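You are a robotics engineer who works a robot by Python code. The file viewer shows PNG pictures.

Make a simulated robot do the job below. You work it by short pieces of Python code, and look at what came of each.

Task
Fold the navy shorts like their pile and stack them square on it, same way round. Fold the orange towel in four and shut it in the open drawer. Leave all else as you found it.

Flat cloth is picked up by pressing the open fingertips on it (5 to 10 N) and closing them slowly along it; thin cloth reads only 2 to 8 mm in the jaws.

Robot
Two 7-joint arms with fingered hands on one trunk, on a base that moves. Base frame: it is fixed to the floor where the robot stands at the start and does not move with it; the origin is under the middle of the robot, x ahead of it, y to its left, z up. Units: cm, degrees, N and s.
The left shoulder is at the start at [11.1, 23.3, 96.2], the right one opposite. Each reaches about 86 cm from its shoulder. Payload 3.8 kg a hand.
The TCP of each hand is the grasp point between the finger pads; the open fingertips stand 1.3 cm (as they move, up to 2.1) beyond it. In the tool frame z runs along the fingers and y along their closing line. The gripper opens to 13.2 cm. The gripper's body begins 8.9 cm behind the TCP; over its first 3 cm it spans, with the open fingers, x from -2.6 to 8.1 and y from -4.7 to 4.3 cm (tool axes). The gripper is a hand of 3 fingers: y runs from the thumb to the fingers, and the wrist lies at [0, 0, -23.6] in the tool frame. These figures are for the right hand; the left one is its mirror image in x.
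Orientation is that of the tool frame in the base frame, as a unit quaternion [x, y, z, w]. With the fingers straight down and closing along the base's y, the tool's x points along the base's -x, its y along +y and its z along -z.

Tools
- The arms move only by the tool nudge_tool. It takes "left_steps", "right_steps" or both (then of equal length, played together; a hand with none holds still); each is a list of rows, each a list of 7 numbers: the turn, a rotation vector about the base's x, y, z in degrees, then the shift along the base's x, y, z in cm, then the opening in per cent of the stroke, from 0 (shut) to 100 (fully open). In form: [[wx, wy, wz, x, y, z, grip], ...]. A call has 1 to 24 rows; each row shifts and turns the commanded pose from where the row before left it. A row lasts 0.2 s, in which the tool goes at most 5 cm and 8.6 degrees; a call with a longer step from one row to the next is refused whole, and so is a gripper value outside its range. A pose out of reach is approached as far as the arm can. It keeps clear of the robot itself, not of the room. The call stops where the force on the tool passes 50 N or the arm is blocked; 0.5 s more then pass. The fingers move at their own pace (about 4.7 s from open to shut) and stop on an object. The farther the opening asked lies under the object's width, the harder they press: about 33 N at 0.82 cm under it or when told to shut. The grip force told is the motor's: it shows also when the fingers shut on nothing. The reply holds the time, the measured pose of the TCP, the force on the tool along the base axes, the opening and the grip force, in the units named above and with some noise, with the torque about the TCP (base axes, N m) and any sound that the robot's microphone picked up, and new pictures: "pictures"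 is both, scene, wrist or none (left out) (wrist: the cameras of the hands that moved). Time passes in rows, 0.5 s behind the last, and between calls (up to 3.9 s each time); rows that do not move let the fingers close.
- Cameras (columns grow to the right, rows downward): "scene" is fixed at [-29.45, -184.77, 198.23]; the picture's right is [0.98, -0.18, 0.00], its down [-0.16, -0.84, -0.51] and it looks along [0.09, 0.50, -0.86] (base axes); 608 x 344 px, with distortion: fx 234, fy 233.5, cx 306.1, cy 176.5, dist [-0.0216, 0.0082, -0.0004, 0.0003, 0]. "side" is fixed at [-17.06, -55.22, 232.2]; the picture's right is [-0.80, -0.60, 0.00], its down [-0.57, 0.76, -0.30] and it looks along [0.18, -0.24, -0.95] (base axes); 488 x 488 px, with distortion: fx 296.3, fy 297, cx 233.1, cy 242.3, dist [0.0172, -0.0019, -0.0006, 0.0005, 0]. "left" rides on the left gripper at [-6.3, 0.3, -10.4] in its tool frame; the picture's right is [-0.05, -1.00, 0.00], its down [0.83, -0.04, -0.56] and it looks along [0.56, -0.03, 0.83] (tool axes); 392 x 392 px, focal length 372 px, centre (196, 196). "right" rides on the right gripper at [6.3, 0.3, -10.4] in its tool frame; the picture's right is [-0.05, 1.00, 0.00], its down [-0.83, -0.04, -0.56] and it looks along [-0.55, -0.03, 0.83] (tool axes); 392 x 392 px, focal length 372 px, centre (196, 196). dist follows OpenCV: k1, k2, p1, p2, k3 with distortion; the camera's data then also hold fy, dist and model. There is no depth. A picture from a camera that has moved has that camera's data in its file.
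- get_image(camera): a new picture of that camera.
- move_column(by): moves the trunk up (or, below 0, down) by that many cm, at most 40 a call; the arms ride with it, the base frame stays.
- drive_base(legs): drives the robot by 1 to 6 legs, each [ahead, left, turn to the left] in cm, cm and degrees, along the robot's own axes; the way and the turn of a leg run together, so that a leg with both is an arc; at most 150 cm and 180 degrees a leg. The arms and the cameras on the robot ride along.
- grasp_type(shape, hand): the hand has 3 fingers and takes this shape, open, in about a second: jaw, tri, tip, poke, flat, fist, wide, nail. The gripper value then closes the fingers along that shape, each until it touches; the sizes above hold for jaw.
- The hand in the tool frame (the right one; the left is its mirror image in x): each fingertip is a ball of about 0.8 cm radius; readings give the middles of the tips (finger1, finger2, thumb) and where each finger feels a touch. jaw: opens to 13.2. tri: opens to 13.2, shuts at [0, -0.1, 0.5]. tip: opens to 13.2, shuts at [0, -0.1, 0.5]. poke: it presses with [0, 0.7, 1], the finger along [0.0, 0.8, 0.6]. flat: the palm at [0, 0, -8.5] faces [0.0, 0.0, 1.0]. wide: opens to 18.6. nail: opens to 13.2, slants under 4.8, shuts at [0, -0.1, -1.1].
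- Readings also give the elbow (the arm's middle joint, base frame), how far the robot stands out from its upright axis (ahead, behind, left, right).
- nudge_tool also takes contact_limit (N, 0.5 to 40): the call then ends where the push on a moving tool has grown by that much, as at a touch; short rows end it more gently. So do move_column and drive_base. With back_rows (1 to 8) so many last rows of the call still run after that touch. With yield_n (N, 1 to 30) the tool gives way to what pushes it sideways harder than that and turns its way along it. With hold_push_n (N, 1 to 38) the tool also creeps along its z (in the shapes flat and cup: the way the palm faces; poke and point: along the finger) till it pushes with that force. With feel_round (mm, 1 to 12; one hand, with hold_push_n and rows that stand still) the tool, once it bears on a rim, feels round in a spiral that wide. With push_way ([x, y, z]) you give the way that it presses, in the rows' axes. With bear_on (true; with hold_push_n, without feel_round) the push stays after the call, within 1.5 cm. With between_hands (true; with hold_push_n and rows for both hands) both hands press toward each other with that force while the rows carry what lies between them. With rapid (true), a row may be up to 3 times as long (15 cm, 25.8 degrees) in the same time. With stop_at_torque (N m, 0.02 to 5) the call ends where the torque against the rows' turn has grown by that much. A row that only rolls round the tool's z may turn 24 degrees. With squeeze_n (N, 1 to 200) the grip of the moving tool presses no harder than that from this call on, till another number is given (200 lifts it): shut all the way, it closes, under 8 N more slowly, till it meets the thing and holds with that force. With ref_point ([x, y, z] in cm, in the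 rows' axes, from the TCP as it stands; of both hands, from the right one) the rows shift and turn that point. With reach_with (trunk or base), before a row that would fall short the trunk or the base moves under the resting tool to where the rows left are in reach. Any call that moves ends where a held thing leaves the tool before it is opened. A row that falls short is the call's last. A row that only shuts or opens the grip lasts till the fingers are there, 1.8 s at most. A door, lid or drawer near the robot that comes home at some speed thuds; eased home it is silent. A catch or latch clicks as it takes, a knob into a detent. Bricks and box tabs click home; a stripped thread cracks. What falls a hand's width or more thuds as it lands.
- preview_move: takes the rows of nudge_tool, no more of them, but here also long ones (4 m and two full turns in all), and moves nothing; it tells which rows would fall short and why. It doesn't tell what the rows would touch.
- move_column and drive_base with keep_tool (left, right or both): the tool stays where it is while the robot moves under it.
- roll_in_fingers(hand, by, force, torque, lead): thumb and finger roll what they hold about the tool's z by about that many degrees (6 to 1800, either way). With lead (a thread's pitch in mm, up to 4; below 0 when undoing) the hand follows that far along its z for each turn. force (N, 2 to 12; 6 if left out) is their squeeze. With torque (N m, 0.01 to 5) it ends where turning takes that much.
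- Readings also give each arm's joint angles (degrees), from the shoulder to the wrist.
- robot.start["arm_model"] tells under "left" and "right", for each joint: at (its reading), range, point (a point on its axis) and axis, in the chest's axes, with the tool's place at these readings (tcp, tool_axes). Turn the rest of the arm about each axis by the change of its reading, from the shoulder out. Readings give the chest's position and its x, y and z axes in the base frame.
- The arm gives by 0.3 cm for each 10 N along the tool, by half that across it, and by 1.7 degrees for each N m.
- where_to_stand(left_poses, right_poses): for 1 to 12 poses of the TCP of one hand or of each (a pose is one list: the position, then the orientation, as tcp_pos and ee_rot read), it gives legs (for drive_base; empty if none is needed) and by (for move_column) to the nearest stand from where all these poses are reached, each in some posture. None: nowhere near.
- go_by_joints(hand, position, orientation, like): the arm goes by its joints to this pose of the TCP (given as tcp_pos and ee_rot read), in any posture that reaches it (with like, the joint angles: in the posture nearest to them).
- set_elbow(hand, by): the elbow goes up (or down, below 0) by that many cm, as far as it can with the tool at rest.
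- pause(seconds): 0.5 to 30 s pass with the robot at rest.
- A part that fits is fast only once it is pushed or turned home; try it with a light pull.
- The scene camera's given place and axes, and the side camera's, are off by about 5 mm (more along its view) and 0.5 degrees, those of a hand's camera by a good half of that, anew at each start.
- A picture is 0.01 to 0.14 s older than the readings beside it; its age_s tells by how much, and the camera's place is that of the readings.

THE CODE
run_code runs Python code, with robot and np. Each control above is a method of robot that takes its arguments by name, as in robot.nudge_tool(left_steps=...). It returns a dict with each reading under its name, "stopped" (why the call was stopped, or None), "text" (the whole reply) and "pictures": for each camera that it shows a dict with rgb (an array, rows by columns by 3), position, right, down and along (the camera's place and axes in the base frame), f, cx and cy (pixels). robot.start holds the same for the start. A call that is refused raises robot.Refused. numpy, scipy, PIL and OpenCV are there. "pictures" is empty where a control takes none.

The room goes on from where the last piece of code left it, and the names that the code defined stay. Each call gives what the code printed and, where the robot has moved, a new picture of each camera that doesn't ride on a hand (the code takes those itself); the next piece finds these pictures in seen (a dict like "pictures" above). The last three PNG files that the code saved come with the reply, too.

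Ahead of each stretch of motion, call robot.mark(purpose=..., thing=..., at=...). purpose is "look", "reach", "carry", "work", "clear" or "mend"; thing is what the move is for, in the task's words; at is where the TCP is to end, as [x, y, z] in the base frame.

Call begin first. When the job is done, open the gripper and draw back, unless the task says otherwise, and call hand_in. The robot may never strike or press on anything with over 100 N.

Request:
begin()

```text
The code runs in /workdir/runs/start0.
t: 0.0
left_tcp_pos: [51.38, -3.57, 83.61]
left_ee_rot: [0.0, 1.0, 0.001, -0.002]
left_ft_force: [0.0, 0.0, 0.0]
left_ft_torque: [0.0, 0.0, 0.0]
left_finger_gap: 13.18
left_grasp_force: 0.0
left_shape: jaw
left_fingertips: [[-1.15, 7.41, 0.49], [1.27, 7.39, 0.55], [0.06, -7.51, 0.43]]
left_joint angles: [133.2, 36.9, -71.6, 84.9, -79.6, 98.2, -11.3]
left_elbow: [42.79, 24.59, 102.58]
right_tcp_pos: [37.38, -34.78, 88.52]
right_ee_rot: [0.001, 1.0, -0.003, 0.002]
right_ft_force: [0.0, 0.0, 0.0]
right_ft_torque: [0.0, 0.0, 0.0]
right_finger_gap: 13.18
right_grasp_force: 0.1
right_shape: jaw
right_fingertips: [[1.19, 7.42, 0.49], [-1.19, 7.37, 0.43], [0.04, -7.5, 0.47]]
right_joint angles: [-22.9, 108.2, 84.6, 120.5, -64.7, 103.2, 137.7]
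right_elbow: [15.98, -54.08, 104.19]
trunk travel left (down, up): [-25.0, 23.2]
robot x, y, heading: [0.15, 0.05, -0.1]
stands out: [60.0, 30.0, 31.0, 61.0]
chest position: [6.37, -0.0, 95.52]
chest axes: [[0.8157, 0.0, -0.5784], [0.0, 1.0, 0.0], [0.5784, 0.0, 0.8157]]
at 0 s; pictures: scene, side
```

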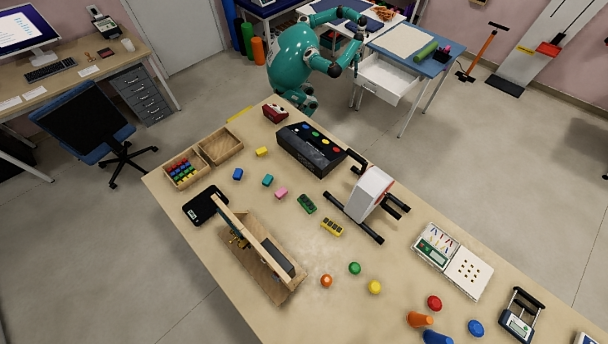

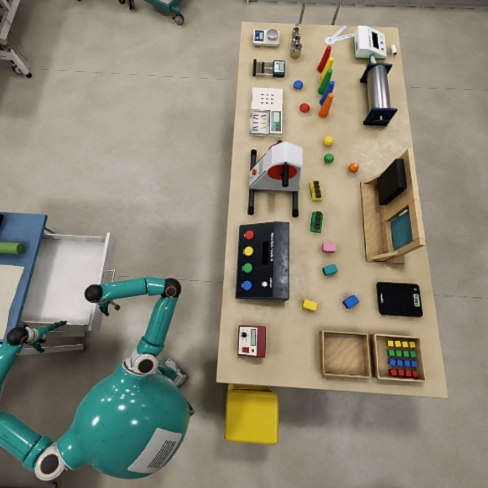

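```python
from PIL import Image
import numpy as np
print(robot.start.keys())
print(robot.start['text'] if 'text' in robot.start else '')
print(robot.start['arm_model'])
P=robot.start['pictures']
for k,v in P.items(): print(k,{a:b for a,b in v.items() if a!='rgb'})
def save(im,name,box=None,s=1):
    I=Image.fromarray(np.asarray(im).astype(np.uint8))
    if box: I=I.crop(box)
    I=I.resize((int(I.width*s),int(I.height*s)),Image.BICUBIC)
    I.save(name)
save(P['scene']['rgb'],'a.png',(230,0,490,150),5)
L=robot.get_image(camera='left');R=robot.get_image(camera='right')
print(L.keys())
l=L['pictures']['left'];r=R['pictures']['right']
print({a:b for a,b in l.items() if a!='rgb'})
print({a:b for a,b in r.items() if a!='rgb'})
save(l['rgb'],'l.png',None,2);save(r['rgb'],'r.png',None,2)
```

```text
dict_keys(['stopped', 'text', 't', 'left_tcp_pos', 'left_ee_rot', 'left_ft_force', 'left_ft_torque', 'left_finger_gap', 'left_grasp_force', 'left_shape', 'left_fingertips', 'left_joint angles', 'left_elbow', 'right_tcp_pos', 'right_ee_rot', 'right_ft_force', 'right_ft_torque', 'right_finger_gap', 'right_grasp_force', 'right_shape', 'right_fingertips', 'right_joint angles', 'right_elbow', 'trunk travel left (down, up)', 'robot x, y, heading', 'stands out', 'chest position', 'chest axes', 'pictures', 'arm_model'])
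t: 0.0
left_tcp_pos: [51.38, -3.57, 83.61]
left_ee_rot: [0.0, 1.0, 0.001, -0.002]
left_ft_force: [0.0, 0.0, 0.0]
left_ft_torque: [0.0, 0.0, 0.0]
left_finger_gap: 13.18
left_grasp_force: 0.0
left_shape: jaw
left_fingertips: [[-1.15, 7.41, 0.49], [1.27, 7.39, 0.55], [0.06, -7.51, 0.43]]
left_joint angles: [133.2, 36.9, -71.6, 84.9, -79.6, 98.2, -11.3]
left_elbow: [42.79, 24.59, 102.58]
right_tcp_pos: [37.38, -34.78, 88.52]
right_ee_rot: [0.001, 1.0, -0.003, 0.002]
right_ft_force: [0.0, 0.0, 0.0]
right_ft_torque: [0.0, 0.0, 0.0]
right_finger_gap: 13.18
right_grasp_force: 0.1
right_shape: jaw
right_fingertips: [[1.19, 7.42, 0.49], [-1.19, 7.37, 0.43], [0.04, -7.5, 0.47]]
right_joint angles: [-22.9, 108.2, 84.6, 120.5, -64.7, 103.2, 137.7]
right_elbow: [15.98, -54.08, 104.19]
trunk travel left (down, up): [-25.0, 23.2]
robot x, y, heading: [0.15, 0.05, -0.1]
stands out: [60.0, 30.0, 31.0, 61.0]
chest position: [6.37, -0.0, 95.52]
chest axes: [[0.8157, 0.0, -0.5784], [0.0, 1.0, 0.0], [0.5784, 0.0, 0.8157]]
{'left': {'at': [133.2, 36.89, -71.64, 84.92, -79.62, 98.24, -11.33], 'range': [[-66.0, 170.0], [-23.0, 147.0], [-147.0, 147.0], [2.0, 144.0], [-164.0, 164.0], [-115.0, 115.0], [-172.0, 172.0]], 'point': [[2.0, 17.39, 0.0], [3.49, 23.28, 3.28], [10.12, 24.55, 10.2], [25.67, 24.6, 26.83], [28.43, 16.0, 31.06], [30.01, -3.64, 35.66], [33.17, -3.63, 31.16]], 'axis': [[0.0, -0.9553, -0.2955], [-0.6845, -0.2154, 0.6964], [-0.6863, -0.1316, -0.7153], [0.7271, -0.1004, -0.6791], [-0.0783, 0.9707, -0.2272], [0.8019, 0.1967, 0.5641], [-0.5749, -0.0024, 0.8182]], 'slides': [False, False, False, False, False, False, False], 'tcp': [43.6, -3.58, 16.32], 'tool_axes': [[-0.8182, -0.0004, -0.5749], [-0.0017, 1.0, 0.0018], [0.5749, 0.0024, -0.8182]]}, 'right': {'at': [-22.91, 108.23, 84.63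, 120.45, -64.75, 103.16, 137.69], 'range': [[-66.0, 170.0], [-23.0, 147.0], [-147.0, 147.0], [2.0, 144.0], [-164.0, 164.0], [-115.0, 115.0], [-172.0, 172.0]], 'point': [[2.0, -17.39, 0.0], [1.21, -24.24, 0.15], [1.27, -33.43, 3.17], [2.84, -54.06, 12.67], [7.42, -49.2, 20.07], [15.61, -34.61, 31.46], [18.81, -34.65, 26.98]], 'axis': [[0.0, -0.9553, 0.2955], [-0.9211, 0.1151, 0.3719], [0.0071, -0.9502, 0.3115], [-0.8806, 0.1416, 0.4521], [0.4048, 0.7208, 0.5626], [-0.5984, 0.6741, -0.4331], [0.5811, -0.007, -0.8138]], 'slides': [False, False, False, False, False, False, False], 'tcp': [29.35, -34.78, 12.23], 'tool_axes': [[-0.8138, 0.0013, -0.5811], [0.0052, 1.0, -0.005], [0.5811, -0.007, -0.8138]]}}
scene {'position': array([ -29.45, -184.77,  198.23]), 'right': array([ 0.9828, -0.1849,  0.    ]), 'down': array([-0.1587, -0.8436, -0.5129]), 'along': array([ 0.0948,  0.5041, -0.8584]), 'f': 234.0, 'cx': 306.1, 'cy': 176.5, 'fy': 233.5, 'dist': array([-0.0216,  0.0082, -0.0004,  0.0003,  0.    ]), 'model': 'radial', 'age_s': 0.039}
right {'position': array([ 31.07, -34.43,  98.99]), 'right': array([ 0.0526,  0.9986, -0.0069]), 'down': array([ 0.8291, -0.0398,  0.5577]), 'along': array([ 0.5566, -0.035 , -0.83  ]), 'f': 371.5, 'cx': 196.0, 'cy': 196.0, 'age_s': 0.038}
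left {'position': array([57.7 , -3.26, 93.98]), 'right': array([ 0.0527, -0.9986, -0.0026]), 'down': array([-0.8278, -0.0451,  0.5592]), 'along': array([-0.5586, -0.0274, -0.829 ]), 'f': 371.5, 'cx': 196.0, 'cy': 196.0, 'age_s': 0.025}
side {'position': array([-17.06, -55.22, 232.2 ]), 'right': array([-0.8007, -0.599 ,  0.    ]), 'down': array([-0.572 ,  0.7646, -0.2969]), 'along': array([ 0.1779, -0.2378, -0.9549]), 'f': 296.3, 'cx': 233.1, 'cy': 242.3, 'fy': 297.0, 'dist': array([ 0.0172, -0.0019, -0.0006,  0.0005,  0.    ]), 'model': 'radial', 'age_s': 0.026}
dict_keys(['stopped', 'text', 'taken', 'pictures'])
{'position': array([57.7 , -3.26, 93.98]), 'right': array([ 0.0527, -0.9986, -0.0026]), 'down': array([-0.8278, -0.0451,  0.5592]), 'along': array([-0.5586, -0.0274, -0.829 ]), 'f': 371.5, 'cx': 196.0, 'cy': 196.0, 'age_s': 0.025}
{'position': array([ 31.07, -34.43,  98.99]), 'right': array([ 0.0526,  0.9986, -0.0069]), 'down': array([ 0.8291, -0.0398,  0.5577]), 'along': array([ 0.5566, -0.035 , -0.83  ]), 'f': 371.5, 'cx': 196.0, 'cy': 196.0, 'age_s': 0.038}
at 0 s; pictures: a.png, l.png, r.png
```

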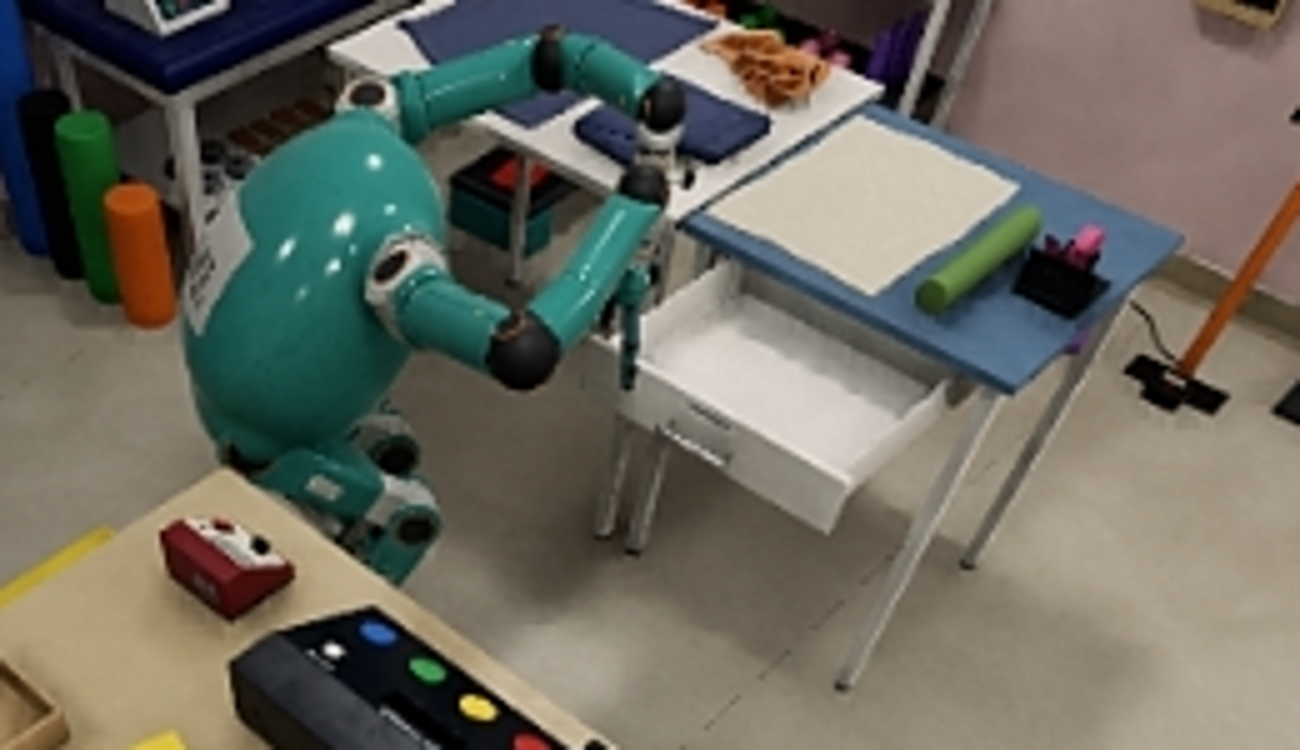

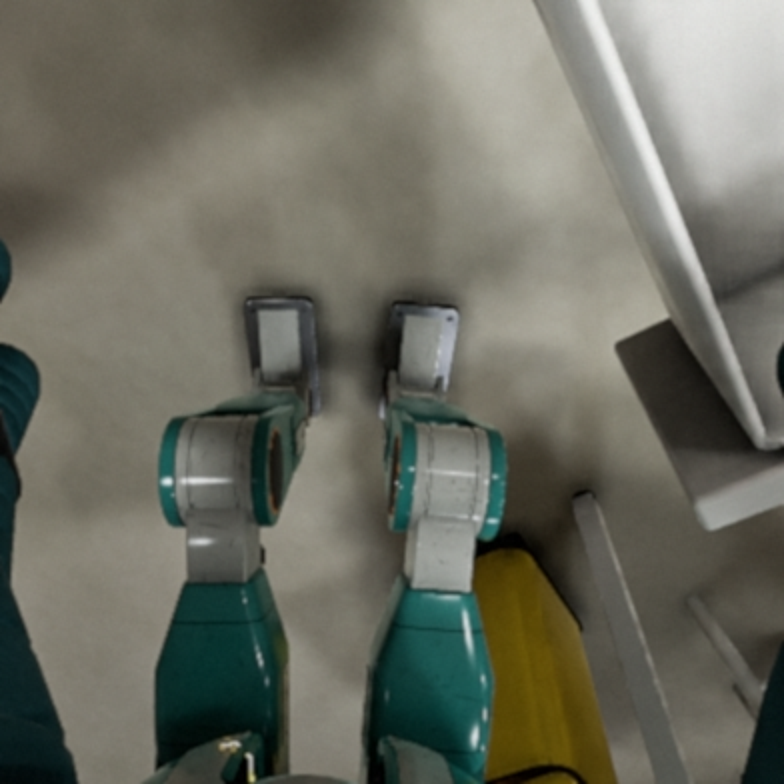

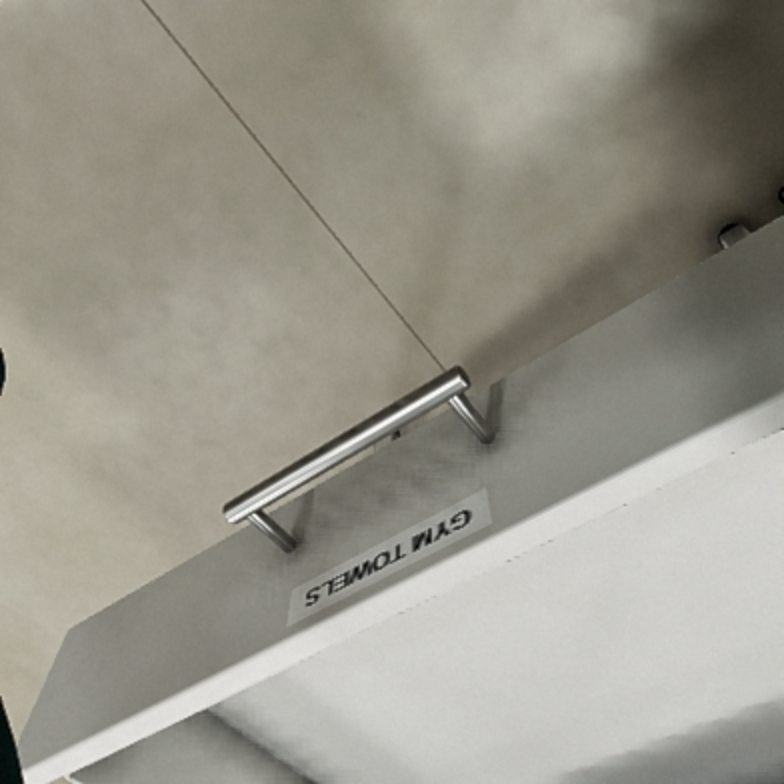

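```python
import cv2
from scipy.spatial.transform import Rotation as Rot
def K(c): return np.array([[c['f'],0,c['cx']],[0,c.get('fy',c['f']),c['cy']],[0,0,1.]])
def D(c): return np.array(c.get('dist',np.zeros(5)),float)
def Rm(c): return np.array([c['right'],c['down'],c['along']],float)
def ray(c,uv):
    p=cv2.undistortPoints(np.array([[uv]],float),K(c),D(c))[0,0]
    d=Rm(c).T@np.array([p[0],p[1],1.]); return np.array(c['position'],float),d/np.linalg.norm(d)
def onz(c,uv,z):
    o,d=ray(c,uv); return o+d*(z-o[2])/d[2]
def proj(c,P):
    P=np.atleast_2d(np.array(P,float)); q=(P-c['position'])@Rm(c).T
    uv,_=cv2.projectPoints(q,np.zeros(3),np.zeros(3),K(c),D(c)); return uv[:,0]
def tri(*obs):
    A=np.zeros((3,3));b=np.zeros(3)
    for c,uv in obs:
        o,d=ray(c,uv);M=np.eye(3)-np.outer(d,d);A+=M;b+=M@o
    p=np.linalg.solve(A,b)
    res=[np.linalg.norm(np.cross(p-ray(c,uv)[0],ray(c,uv)[1])) for c,uv in obs]
    return p.round(1),np.round(res,2)
from PIL import ImageDraw
def zoom(c,name,box,s,step=10):
    I=Image.fromarray(c['rgb'].astype(np.uint8)).crop(box); I=I.resize((I.width*s,I.height*s),Image.BICUBIC)
    d=ImageDraw.Draw(I)
    for x in range((box[0]//step+1)*step,box[2],step):
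        X=(x-box[0]+.5)*s; d.line([(X,0),(X,6)],fill='yellow'); d.text((X+2,6),str(x),fill='yellow')
    for y in range((box[1]//step+1)*step,box[3],step):
        Y=(y-box[1]+.5)*s; d.line([(0,Y),(6,Y)],fill='yellow'); d.text((8,Y-4),str(y),fill='yellow')
    I.save(name)
def avg(cam,n=8):
    cs=[robot.get_image(camera=cam)['pictures'][cam] for i in range(n)]
    c=dict(cs[-1]); c['rgb']=np.mean([x['rgb'].astype(float) for x in cs],0).round().astype(np.uint8); return c
sc=avg('scene');sd=avg('side')
zoom(sc,'a.png',(285,0,415,65),10)
zoom(sc,'b.png',(340,10,480,145),8)
zoom(sd,'c.png',(0,190,160,400),5)
```

```text
at 0 s; pictures: a.png, b.png, c.png
```

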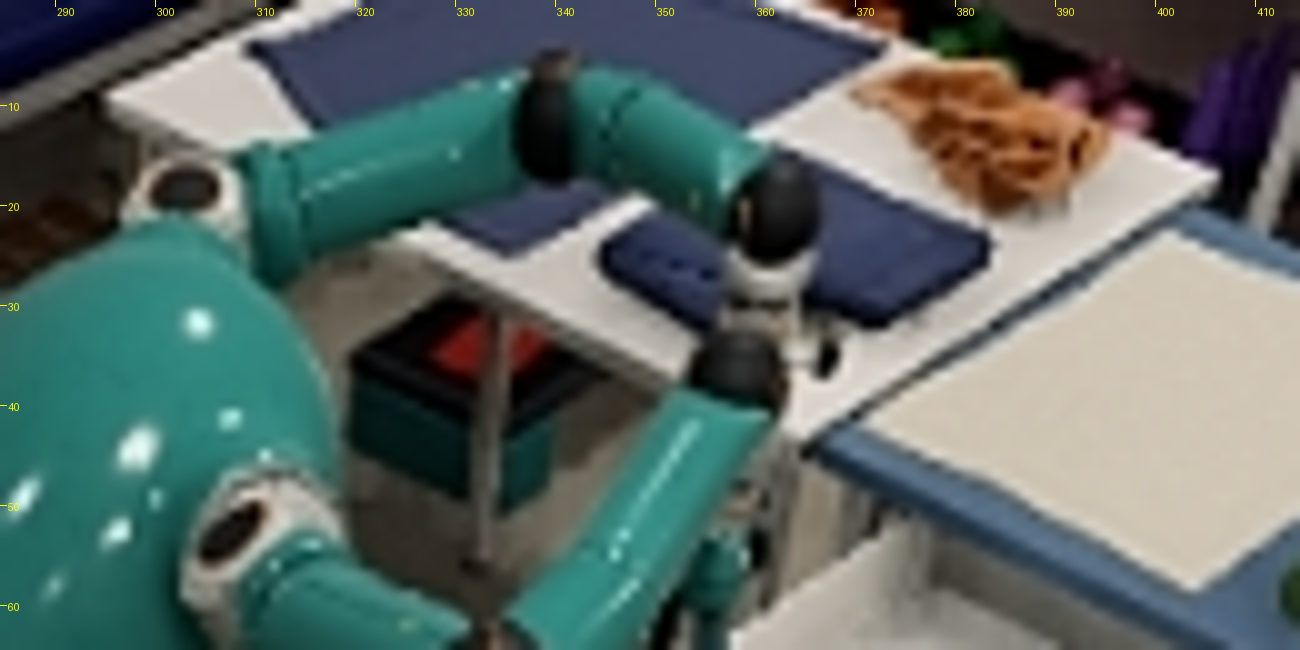

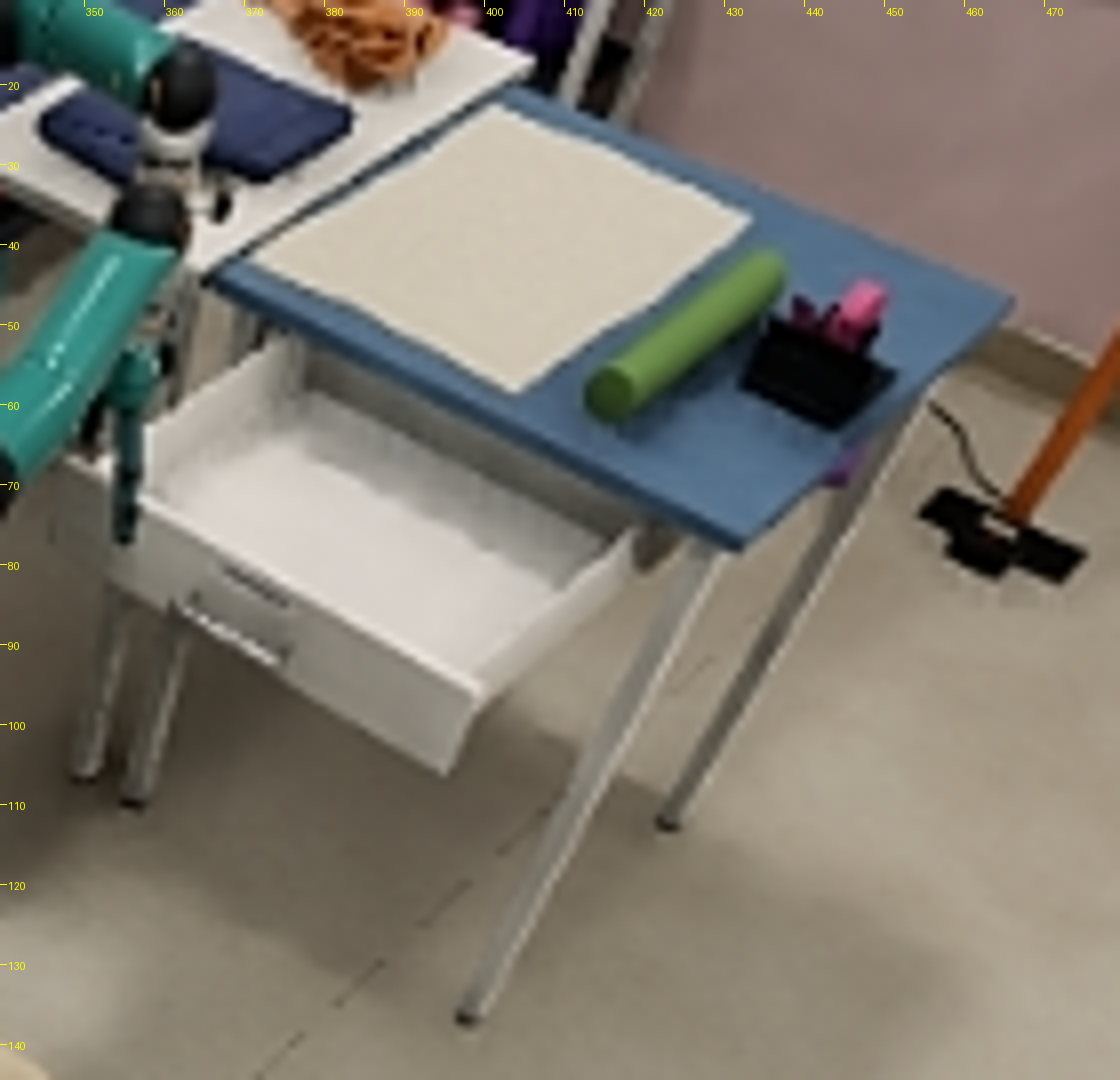

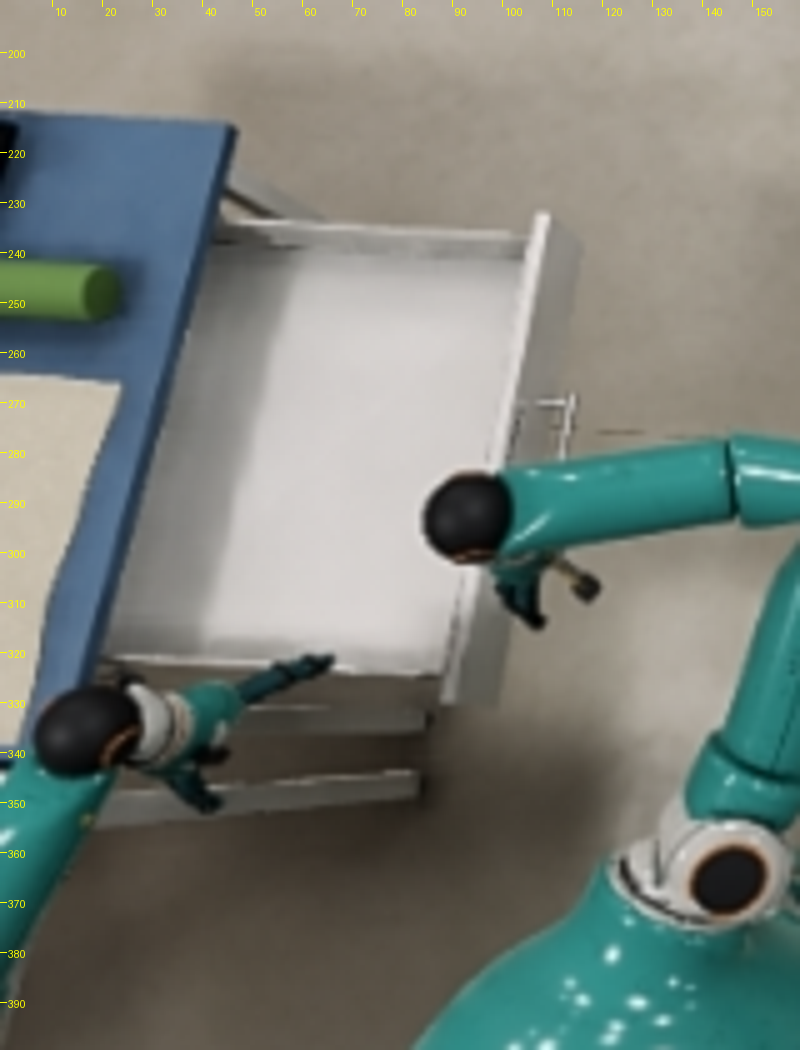

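```python
print('desk corner',tri((sc,(432,76.5)),(sd,(45,214))))
print('drawer front top right',tri((sc,(399.5,96)),(sd,(108,232))))
print('drawer front top left',tri((sc,(347,66.5)),(sd,(89,330))))
print('cream corner',tri((sc,(404,58.5)),(sd,(23.5,266))))
print('leg',tri((sc,(356,109.5)),(sd,(85.5,333.5))),tri((sc,(350,106.5)),(sd,(84,346))))
print('handle',tri((sc,(374,92)),(sd,(114,268))),tri((sc,(374,92)),(sd,(114,268)),(r,(113,257))),tri((sc,(361.5,85)),(r,(233,189))))
for z in (72,75):
  for n,uv in dict(wfl=(295,9.5),wbr=(406,17),wfr=(362.5,43.5),bfl=(365,44),bfr=(432,76.5),bbr=(466,47),bbl=(403,20)).items(): print(z,n,onz(sc,uv,z).round(1))
```

```text
desk corner (array([100. , -43.9,  82.1]), array([1.84, 1.84]))
drawer front top right (array([ 68.4, -56.9,  78.1]), array([1.55, 1.55]))
drawer front top left (array([ 39.6, -14.1,  78. ]), array([2., 2.]))
cream corner (array([ 87.3, -17.8,  82.3]), array([1.74, 1.74]))
leg (array([68.4,  8.9,  3.9]), array([1.83, 1.83])) (array([63.3, 15.9,  3. ]), array([1.88, 1.88]))
handle (array([ 53.9, -43.9,  73.5]), array([1.67, 1.67])) (array([ 54.1, -43.7,  73.5]), array([1.84, 1.52, 0.43])) (array([ 46.7, -32.5,  72.7]), array([1.24, 1.24]))
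72 wfl [ 12.4 105.   72. ]
72 wbr [127.6  66.9  72. ]
72 wfr [65.4 26.1 72. ]
72 bfl [67.5 24.8 72. ]
72 bfr [108.5 -32.6  72. ]
72 bbr [161.3   3.   72. ]
72 bbl [121.8  61.4  72. ]
75 wfl [11.4 98.1 75. ]
75 wbr [123.8  60.9  75. ]
75 wfr [63.1 21.1 75. ]
75 bfl [65.2 19.8 75. ]
75 bfr [105.2 -36.3  75. ]
75 bbr [156.7  -1.5  75. ]
75 bbl [118.2  55.6  75. ]
at 0 s; pictures: none, as the robot has not moved
```

```python
H0=np.radians(35.5)
U=np.array([np.cos(H0),np.sin(H0),0]);V=np.array([-np.sin(H0),np.cos(H0),0]);Z=np.array([0,0,1.])
def W(u,v,z): return u*U+v*V+z*Z
def T(p): p=np.array(p,float); return np.array([p@U,p@V,p[2]])
def ortho(c,z,ur,vr,s=8,raw=False):
    us=np.arange(ur[1],ur[0],-1/s);vs=np.arange(vr[1],vr[0],-1/s)
    uu,vv=np.meshgrid(us,vs,indexing='ij')
    Pw=uu[...,None]*U+vv[...,None]*V+z*Z
    Pw=Pw.reshape(-1,3)
    q=(Pw-c['position'])@Rm(c).T
    x=q[:,0]/q[:,2];y=q[:,1]/q[:,2];d=D(c);r2=x*x+y*y
    k=1+d[0]*r2+d[1]*r2*r2
    xd=x*k+2*d[2]*x*y+d[3]*(r2+2*x*x);yd=y*k+d[2]*(r2+2*y*y)+2*d[3]*x*y
    mx=(xd*c['f']+c['cx']);my=(yd*c.get('fy',c['f'])+c['cy'])
    mx[q[:,2]<1]=-10
    im=cv2.remap(c['rgb'],mx.reshape(uu.shape).astype(np.float32),my.reshape(uu.shape).astype(np.float32),cv2.INTER_CUBIC)
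    return im
def grid(im,name,ur,vr,s,step=10,lines=True,pts=()):
    I=Image.fromarray(im.astype(np.uint8));d=ImageDraw.Draw(I,'RGBA')
    for u in np.arange(np.ceil(ur[0]/step)*step,ur[1],step):
        Y=(ur[1]-u)*s; d.line([(0,Y),(I.width if lines else 8,Y)],fill=(255,255,0,70 if lines else 255)); d.text((2,Y-10),'%g'%u,fill='red')
    for v in np.arange(np.ceil(vr[0]/step)*step,vr[1],step):
        X=(vr[1]-v)*s; d.line([(X,0),(X,I.height if lines else 8)],fill=(255,255,0,70 if lines else 255)); d.text((X+2,2),'%g'%v,fill='red')
    for p in pts:
        X=(vr[1]-p[1])*s;Y=(ur[1]-p[0])*s; d.ellipse([X-3,Y-3,X+3,Y+3],outline='lime')
    I.save(name)
def top(c,name,z,ur,vr,s=8,step=10,**k): grid(ortho(c,z,ur,vr,s),name,ur,vr,s,step,**k)
top(sc,'a.png',80,(10,150),(-110,100),6)
top(sd,'b.png',80,(10,150),(-110,100),6)
for k in ('left_tcp_pos','right_tcp_pos'): print(T(robot.start[k]))
```

```text
[ 39.75614578 -32.74291026  83.61      ]
[ 10.23478928 -50.02161421  88.52      ]
at 0 s; pictures: a.png, b.png
```

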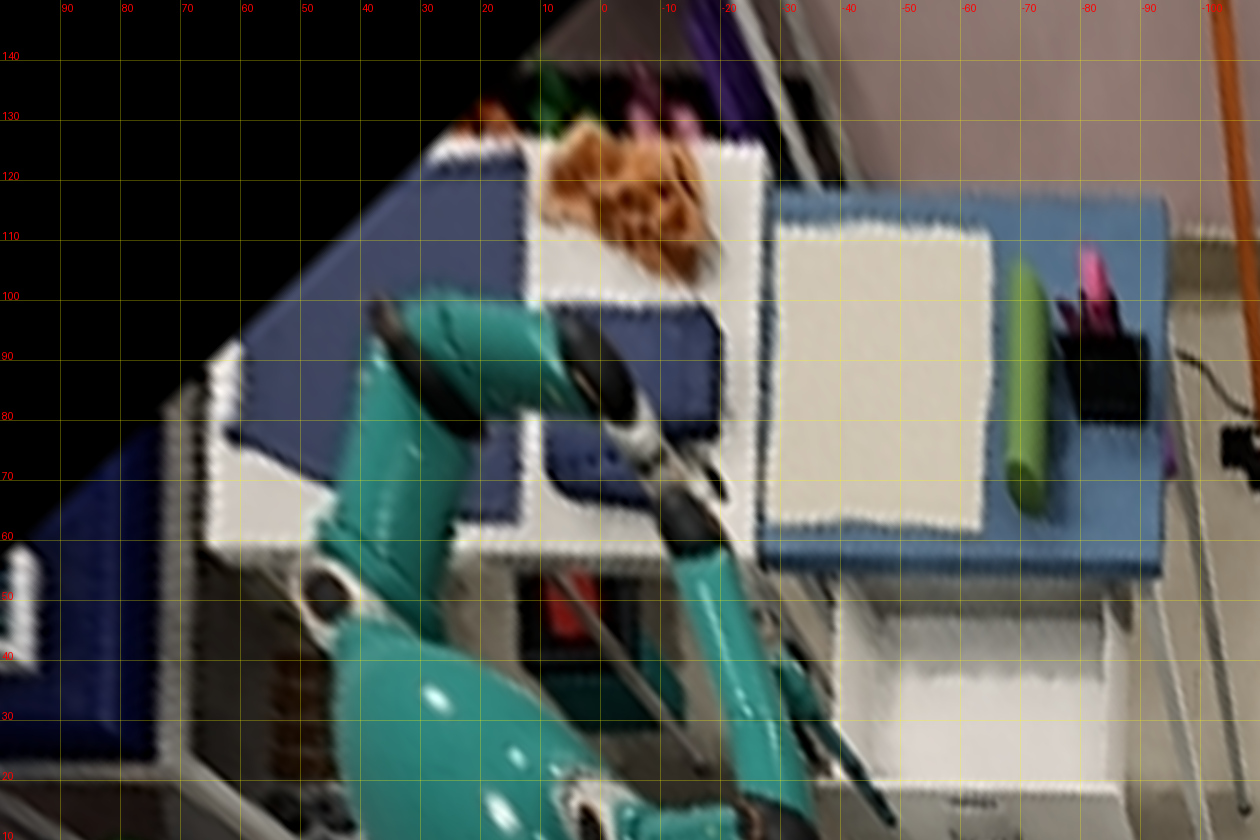

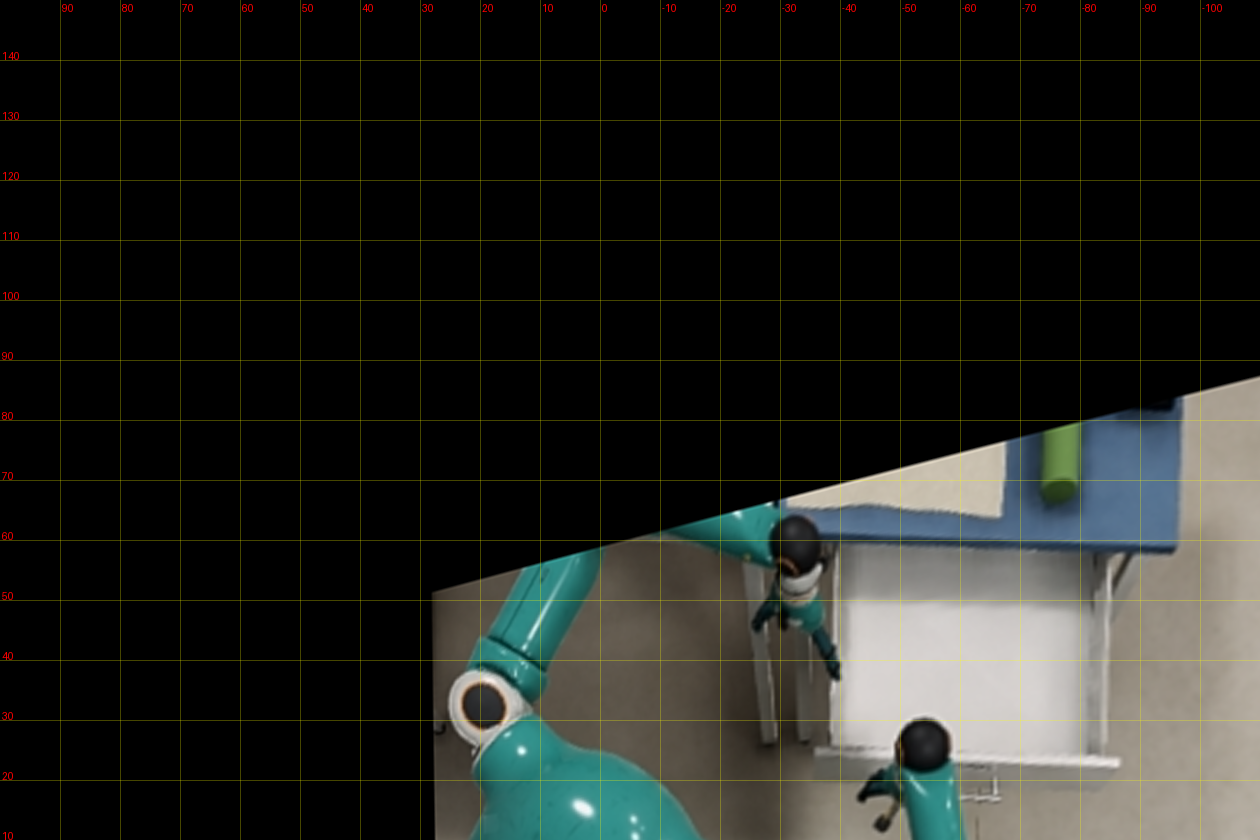

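```python
H0=np.radians(33.8)
U=np.array([np.cos(H0),np.sin(H0),0]);V=np.array([-np.sin(H0),np.cos(H0),0])
top(sc,'a.png',80,(-100,140),(-130,130),4)
top(sd,'b.png',80,(-100,140),(-130,130),4)
top(sc,'c.png',0,(-100,140),(-130,130),4)
def ori(yaw=0,tilt=0,side=0):
    # tool down; yaw (deg, about z, from table axes), then fingers tilted toward +u by tilt, toward +v by side
    R0=Rot.from_quat([0,1,0,0])
    return Rot.from_rotvec(U*np.radians(side))*Rot.from_rotvec(-V*np.radians(tilt))*Rot.from_euler('z',np.degrees(H0)+yaw,degrees=True)*R0
def pose(u,v,z,R): return list(W(u,v,z))+list(R.as_quat())
print(ori(0,30,0).apply([0,0,1]),T(ori(0,0,30).apply([0,0,1])))
for t in (0,30):
    r_=robot.where_to_stand(left_poses=[pose(110,58,81,ori(0,t)),pose(78,58,81,ori(0,0))],right_poses=[pose(121,15,81,ori(0,t)),pose(66,15,81,ori(0,0))])
    print(r_['text'])
```

```text
[ 0.41549223  0.27814781 -0.8660254 ] [-2.15083223e-17  5.00000000e-01 -8.66025404e-01]
legs: None
by: None
legs: None
by: None
at 0 s; pictures: scene, side, a.png, b.png, c.png
```

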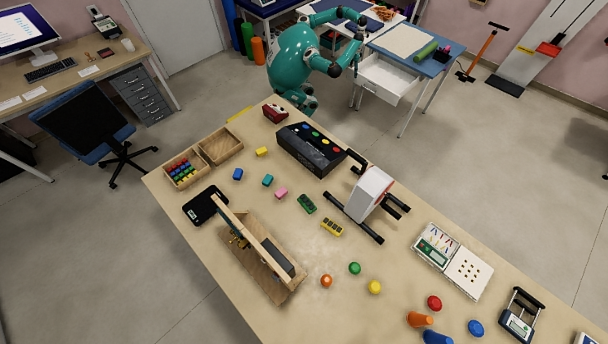

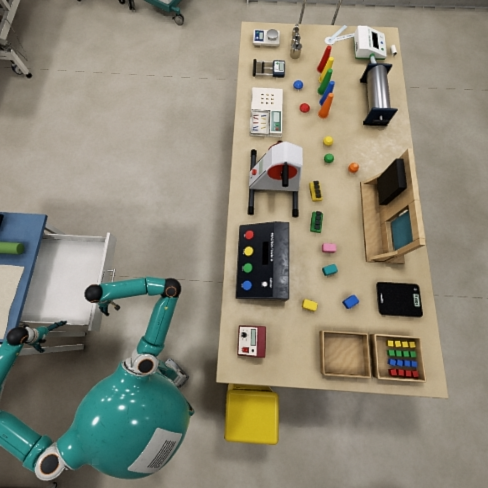

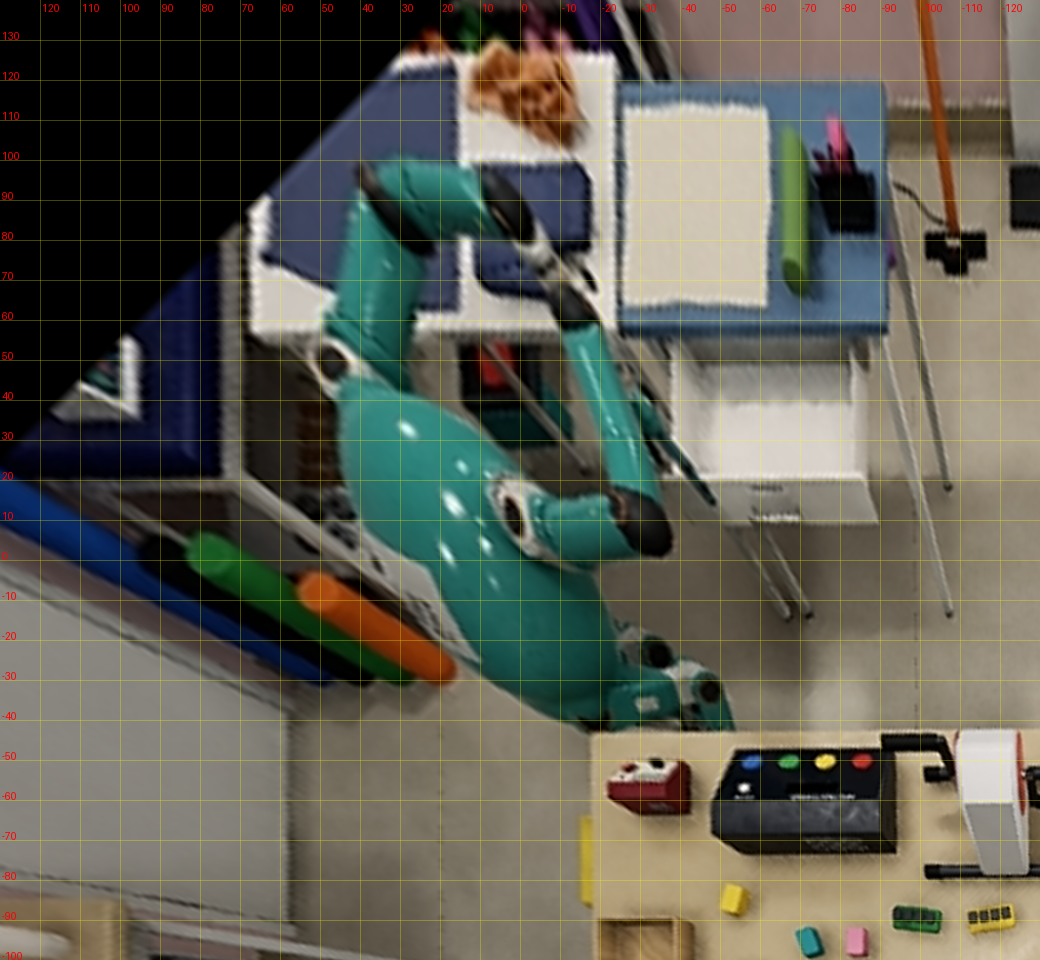

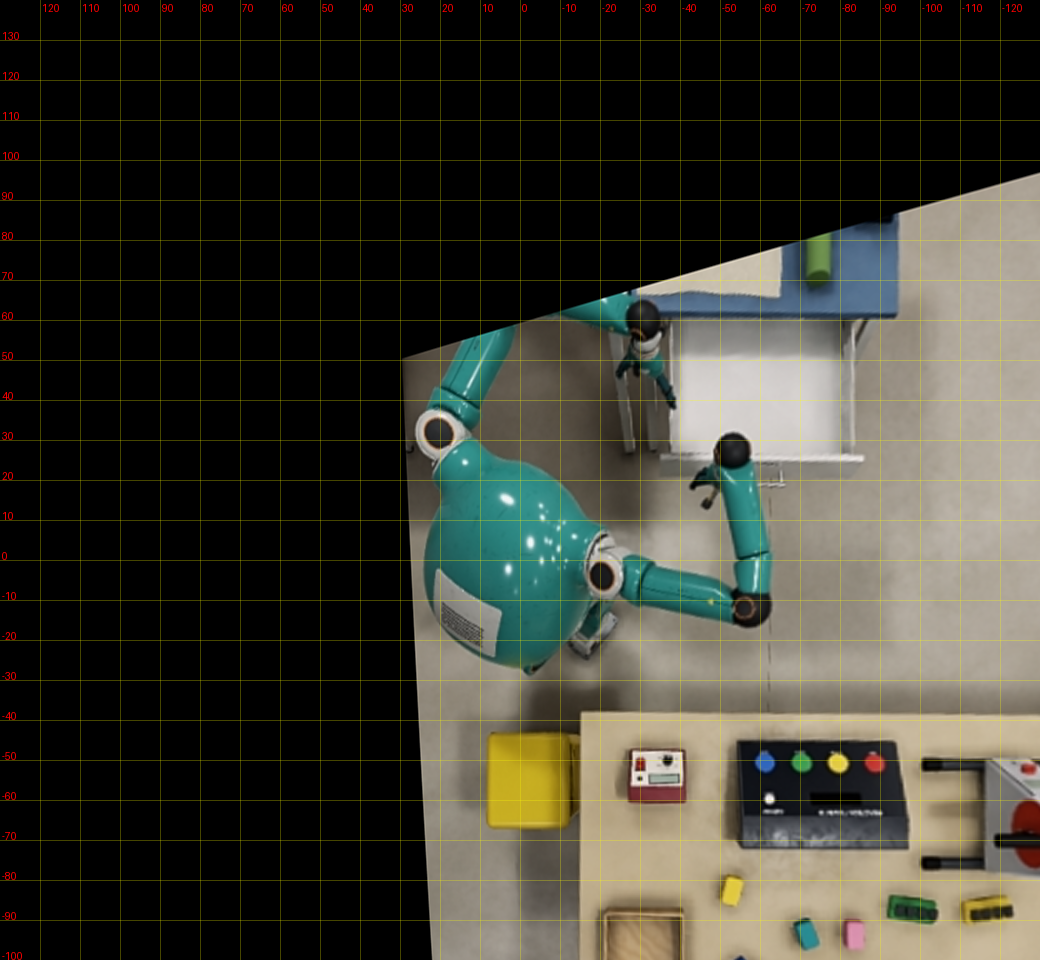

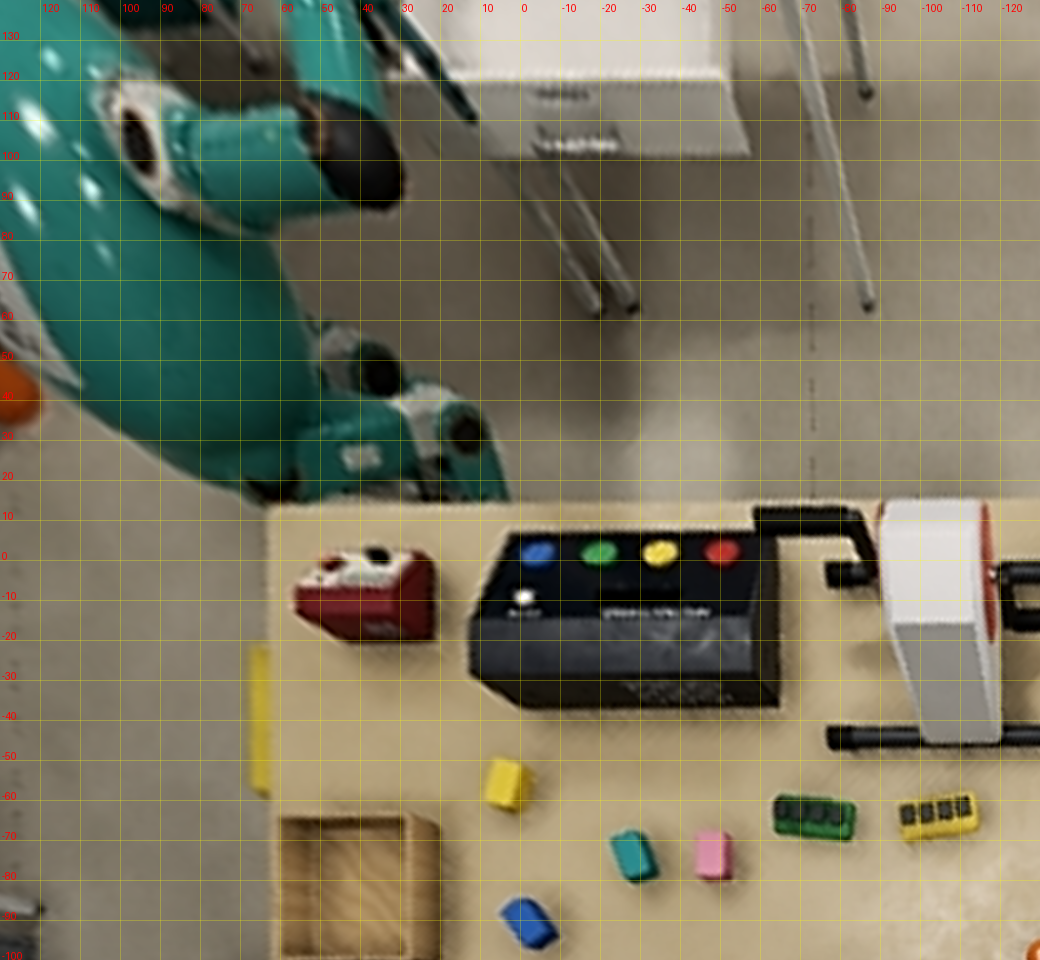

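```python
def stand(L=None,R=None):
    kw={}
    if L: kw['left_poses']=L
    if R: kw['right_poses']=R
    r_=robot.where_to_stand(**kw)
    legs=r_.get('legs')
    if legs is None: return None
    x,y,h=robot_xyh
    for a,l_,t in legs:
        hm=np.radians(h); x+=a*np.cos(hm)-l_*np.sin(hm); y+=a*np.sin(hm)+l_*np.cos(hm); h+=t
    return legs,r_.get('by'),T([x,y,0]).round(0)[:2],round(h-np.degrees(H0))
robot_xyh=[0.15,0.05,-0.1]
for u in (70,90,100,110,120):
    for t in (0,30,50):
        print(u,t,'R',stand(R=[pose(u,18,81,ori(0,t))]),'L',stand(L=[pose(u,58,81,ori(0,t))]))
```

```text
70 0 R ([[15.0, 37.5, 0.0]], 0.0, array([34., 23.]), -34) L ([[7.5, 15.0, 0.0]], 0.0, array([15.,  8.]), -34)
70 30 R ([[7.5, 22.5, 0.0], [0.0, 0.0, 15.0]], 0.0, array([19., 14.]), -19) L ([[0.0, 7.5, 0.0]], 0.0, array([4., 6.]), -34)
70 50 R ([[0.0, 30.0, 0.0]], 0.0, array([17., 25.]), -34) L ([[0.0, 7.5, 0.0]], 0.0, array([4., 6.]), -34)
90 0 R ([[30.0, 45.0, 0.0], [0.0, 0.0, 15.0]], 10.0, array([50., 21.]), -19) L ([[15.0, 30.0, 0.0]], 0.0, array([29., 16.]), -34)
90 30 R ([[22.5, 45.0, 0.0]], 0.0, array([44., 25.]), -34) L ([[7.5, 22.5, 0.0]], 0.0, array([19., 14.]), -34)
90 50 R ([[15.0, 37.5, 0.0]], 0.0, array([34., 23.]), -34) L ([[15.0, 15.0, 0.0]], 0.0, array([21.,  4.]), -34)
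100 0 R ([[22.5, 37.5, 0.0], [0.0, 0.0, 60.0]], 0.0, array([40., 19.]), 26) L ([[22.5, 37.5, 0.0]], 0.0, array([40., 19.]), -34)
100 30 R ([[22.5, 52.5, 0.0]], 10.0, array([48., 31.]), -34) L ([[7.5, 30.0, 0.0]], 0.0, array([23., 21.]), -34)
100 50 R ([[22.5, 45.0, 0.0]], 0.0, array([44., 25.]), -34) L ([[15.0, 22.5, 0.0]], 0.0, array([25., 10.]), -34)
110 0 R ([[22.5, 52.5, 0.0], [0.0, 0.0, 60.0]], 10.0, array([48., 31.]), 26) L ([[22.5, 45.0, 0.0]], 0.0, array([44., 25.]), -34)
110 30 R ([[15.0, 37.5, 0.0], [0.0, 0.0, 60.0]], 0.0, array([34., 23.]), 26) L ([[15.0, 37.5, 0.0]], 0.0, array([34., 23.]), -34)
110 50 R ([[30.0, 45.0, 0.0], [0.0, 0.0, 15.0]], 10.0, array([50., 21.]), -19) L ([[15.0, 30.0, 0.0]], 0.0, array([29., 16.]), -34)
120 0 R ([[22.5, 52.5, 0.0], [0.0, 0.0, 90.0]], 10.0, array([48., 31.]), 56) L ([[22.5, 52.5, 0.0]], 10.0, array([48., 31.]), -34)
120 30 R ([[15.0, 52.5, 0.0], [0.0, 0.0, 60.0]], 0.0, array([42., 35.]), 26) L ([[22.5, 45.0, 0.0]], 0.0, array([44., 25.]), -34)
120 50 R ([[22.5, 37.5, 0.0], [0.0, 0.0, 60.0]], 0.0, array([40., 19.]), 26) L ([[22.5, 37.5, 0.0]], 0.0, array([40., 19.]), -34)
at 0 s; pictures: scene, side
```

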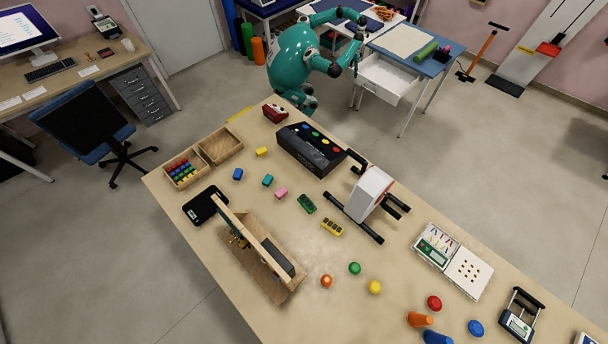

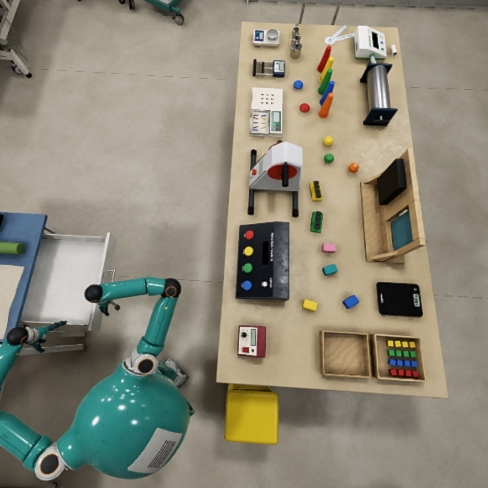

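```python
AM=robot.start['arm_model']
def fk(h,q,full=False):
    m=AM[h];R=np.eye(3);t=np.zeros(3);pts=[];ax=[]
    for i in range(7):
        a=np.array(m['axis'][i]);a=a/np.linalg.norm(a);p=np.array(m['point'][i])
        pts.append(R@p+t);ax.append(R@a)
        th=np.radians(q[i]-m['at'][i]);Kx=np.array([[0,-a[2],a[1]],[a[2],0,-a[0]],[-a[1],a[0],0]])
        Ri=np.eye(3)+np.sin(th)*Kx+(1-np.cos(th))*Kx@Kx
        t=R@(p-Ri@p)+t;R=R@Ri
    P=R@np.array(m['tcp'])+t;Q=R@np.array(m['tool_axes']).T
    return (P,Q,np.array(pts),np.array(ax)) if full else (P,Q)
st=robot.start
def chest(s): return np.array(s['chest position']),np.array(s['chest axes']).T
cp,cR=chest(st)
for h in ('left','right'):
    P,Q=fk(h,st[h+'_joint angles']);print(cp+cR@P,Rot.from_matrix(cR@Q).as_quat().round(3))
def ik(h,p,R,cp,cR,q0,it=80):
    q=np.array(q0,float);rg=np.array(AM[h]['range']);pt=cR.T@(np.array(p)-cp);Rt=cR.T@R.as_matrix()
    for k in range(it):
        P,Q,pts,ax=fk(h,q,True)
        e=np.r_[pt-P,20*Rot.from_matrix(Rt@Q.T).as_rotvec()]
        if np.linalg.norm(e)<0.05: break
        J=np.vstack([np.cross(ax,P-pts).T,20*ax.T])
        w=np.ones(7)
        for _ in range(3):
            Jw=J*w; dq=w*(Jw.T@np.linalg.solve(Jw@Jw.T+4*np.eye(6),e))
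            bad=((q<=rg[:,0]+2.01)&(dq<0))|((q>=rg[:,1]-2.01)&(dq>0))
            if not bad.any(): break
            w[bad]=0
        dq=np.degrees(dq);dq*=min(1,15/max(1e-9,np.abs(dq).max()))
        q=np.clip(q+dq,rg[:,0]+2,rg[:,1]-2)
    return q,np.linalg.norm(e),cp+cR@pts[3]
for h,sg in (('left',1),('right',-1)):
    for d in (1,-1):
        q=st[h+'_joint angles']
        for yaw in (0,45,90,135,180):
            R=Rot.from_euler('z',d*yaw,degrees=True)*Rot.from_quat([0,1,0,0])
            q,e,el=ik(h,[50,sg*20,75],R,cp,cR,q);print(h,d*yaw,q.round(0),round(e,2),el.round(0))
```

```text
[51.38082193 -3.60354547 83.63985208] [-0.001  1.     0.    -0.002]
[ 37.33485173 -34.78297253  88.4989222 ] [ 0.001  1.    -0.004  0.001]
left 0 [115.  75. -71. 113. -84.  89. -26.] 0.02 [35. 46. 99.]
left 45 [115.  76. -72. 113. -84.  89.  19.] 0.0 [34. 46. 99.]
left 90 [116.  76. -74. 113. -84.  88.  64.] 0.0 [34. 46. 99.]
left 135 [117.  76. -75. 113. -83.  87. 109.] 0.0 [ 34.  46. 100.]
left 180 [118.  76. -76. 113. -83.  87. 154.] 0.0 [ 34.  45. 100.]
left 0 [115.  75. -71. 113. -84.  89. -26.] 0.02 [35. 46. 99.]
left -45 [114.  75. -70. 113. -84.  90. -70.] 0.0 [35. 46. 99.]
left -90 [ 113.   75.  -69.  113.  -85.   90. -115.] 0.0 [35. 46. 98.]
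left -135 [ 112.   75.  -68.  113.  -85.   91. -160.] 0.0 [35. 46. 98.]
left -180 [ 168.   62. -143.  131.  -97.   46. -170.] 7.35 [ 33.  37. 116.]
right 0 [-38. 144.  73. 103. -72.  74. 146.] 0.01 [ 32. -42. 106.]
right 45 [-40. 143.  76. 103. -73.  75. 102.] 0.0 [ 32. -43. 105.]
right 90 [-42. 143.  79. 103. -75.  76.  57.] 0.0 [ 32. -43. 105.]
right 135 [-44. 143.  82. 103. -76.  78.  13.] 0.0 [ 32. -43. 104.]
right 180 [-46. 143.  84. 103. -77.  79. -32.] 0.0 [ 32. -43. 104.]
right 0 [-38. 144.  73. 103. -72.  74. 146.] 0.01 [ 32. -42. 106.]
right -45 [-18. 145.  45. 102. -52.  60. 170.] 3.57 [ 30. -42. 111.]
right -90 [ -1. 145.  12. 109. -15.  37. 170.] 10.38 [ 26. -42. 114.]
right -135 [-31. 145.  65. 104. 112. -70. 100.] 0.02 [ 31. -42. 108.]
right -180 [-31. 145.  65. 104. 112. -70. 145.] 0.02 [ 31. -42. 108.]
at 0 s; pictures: none, as the robot has not moved
```

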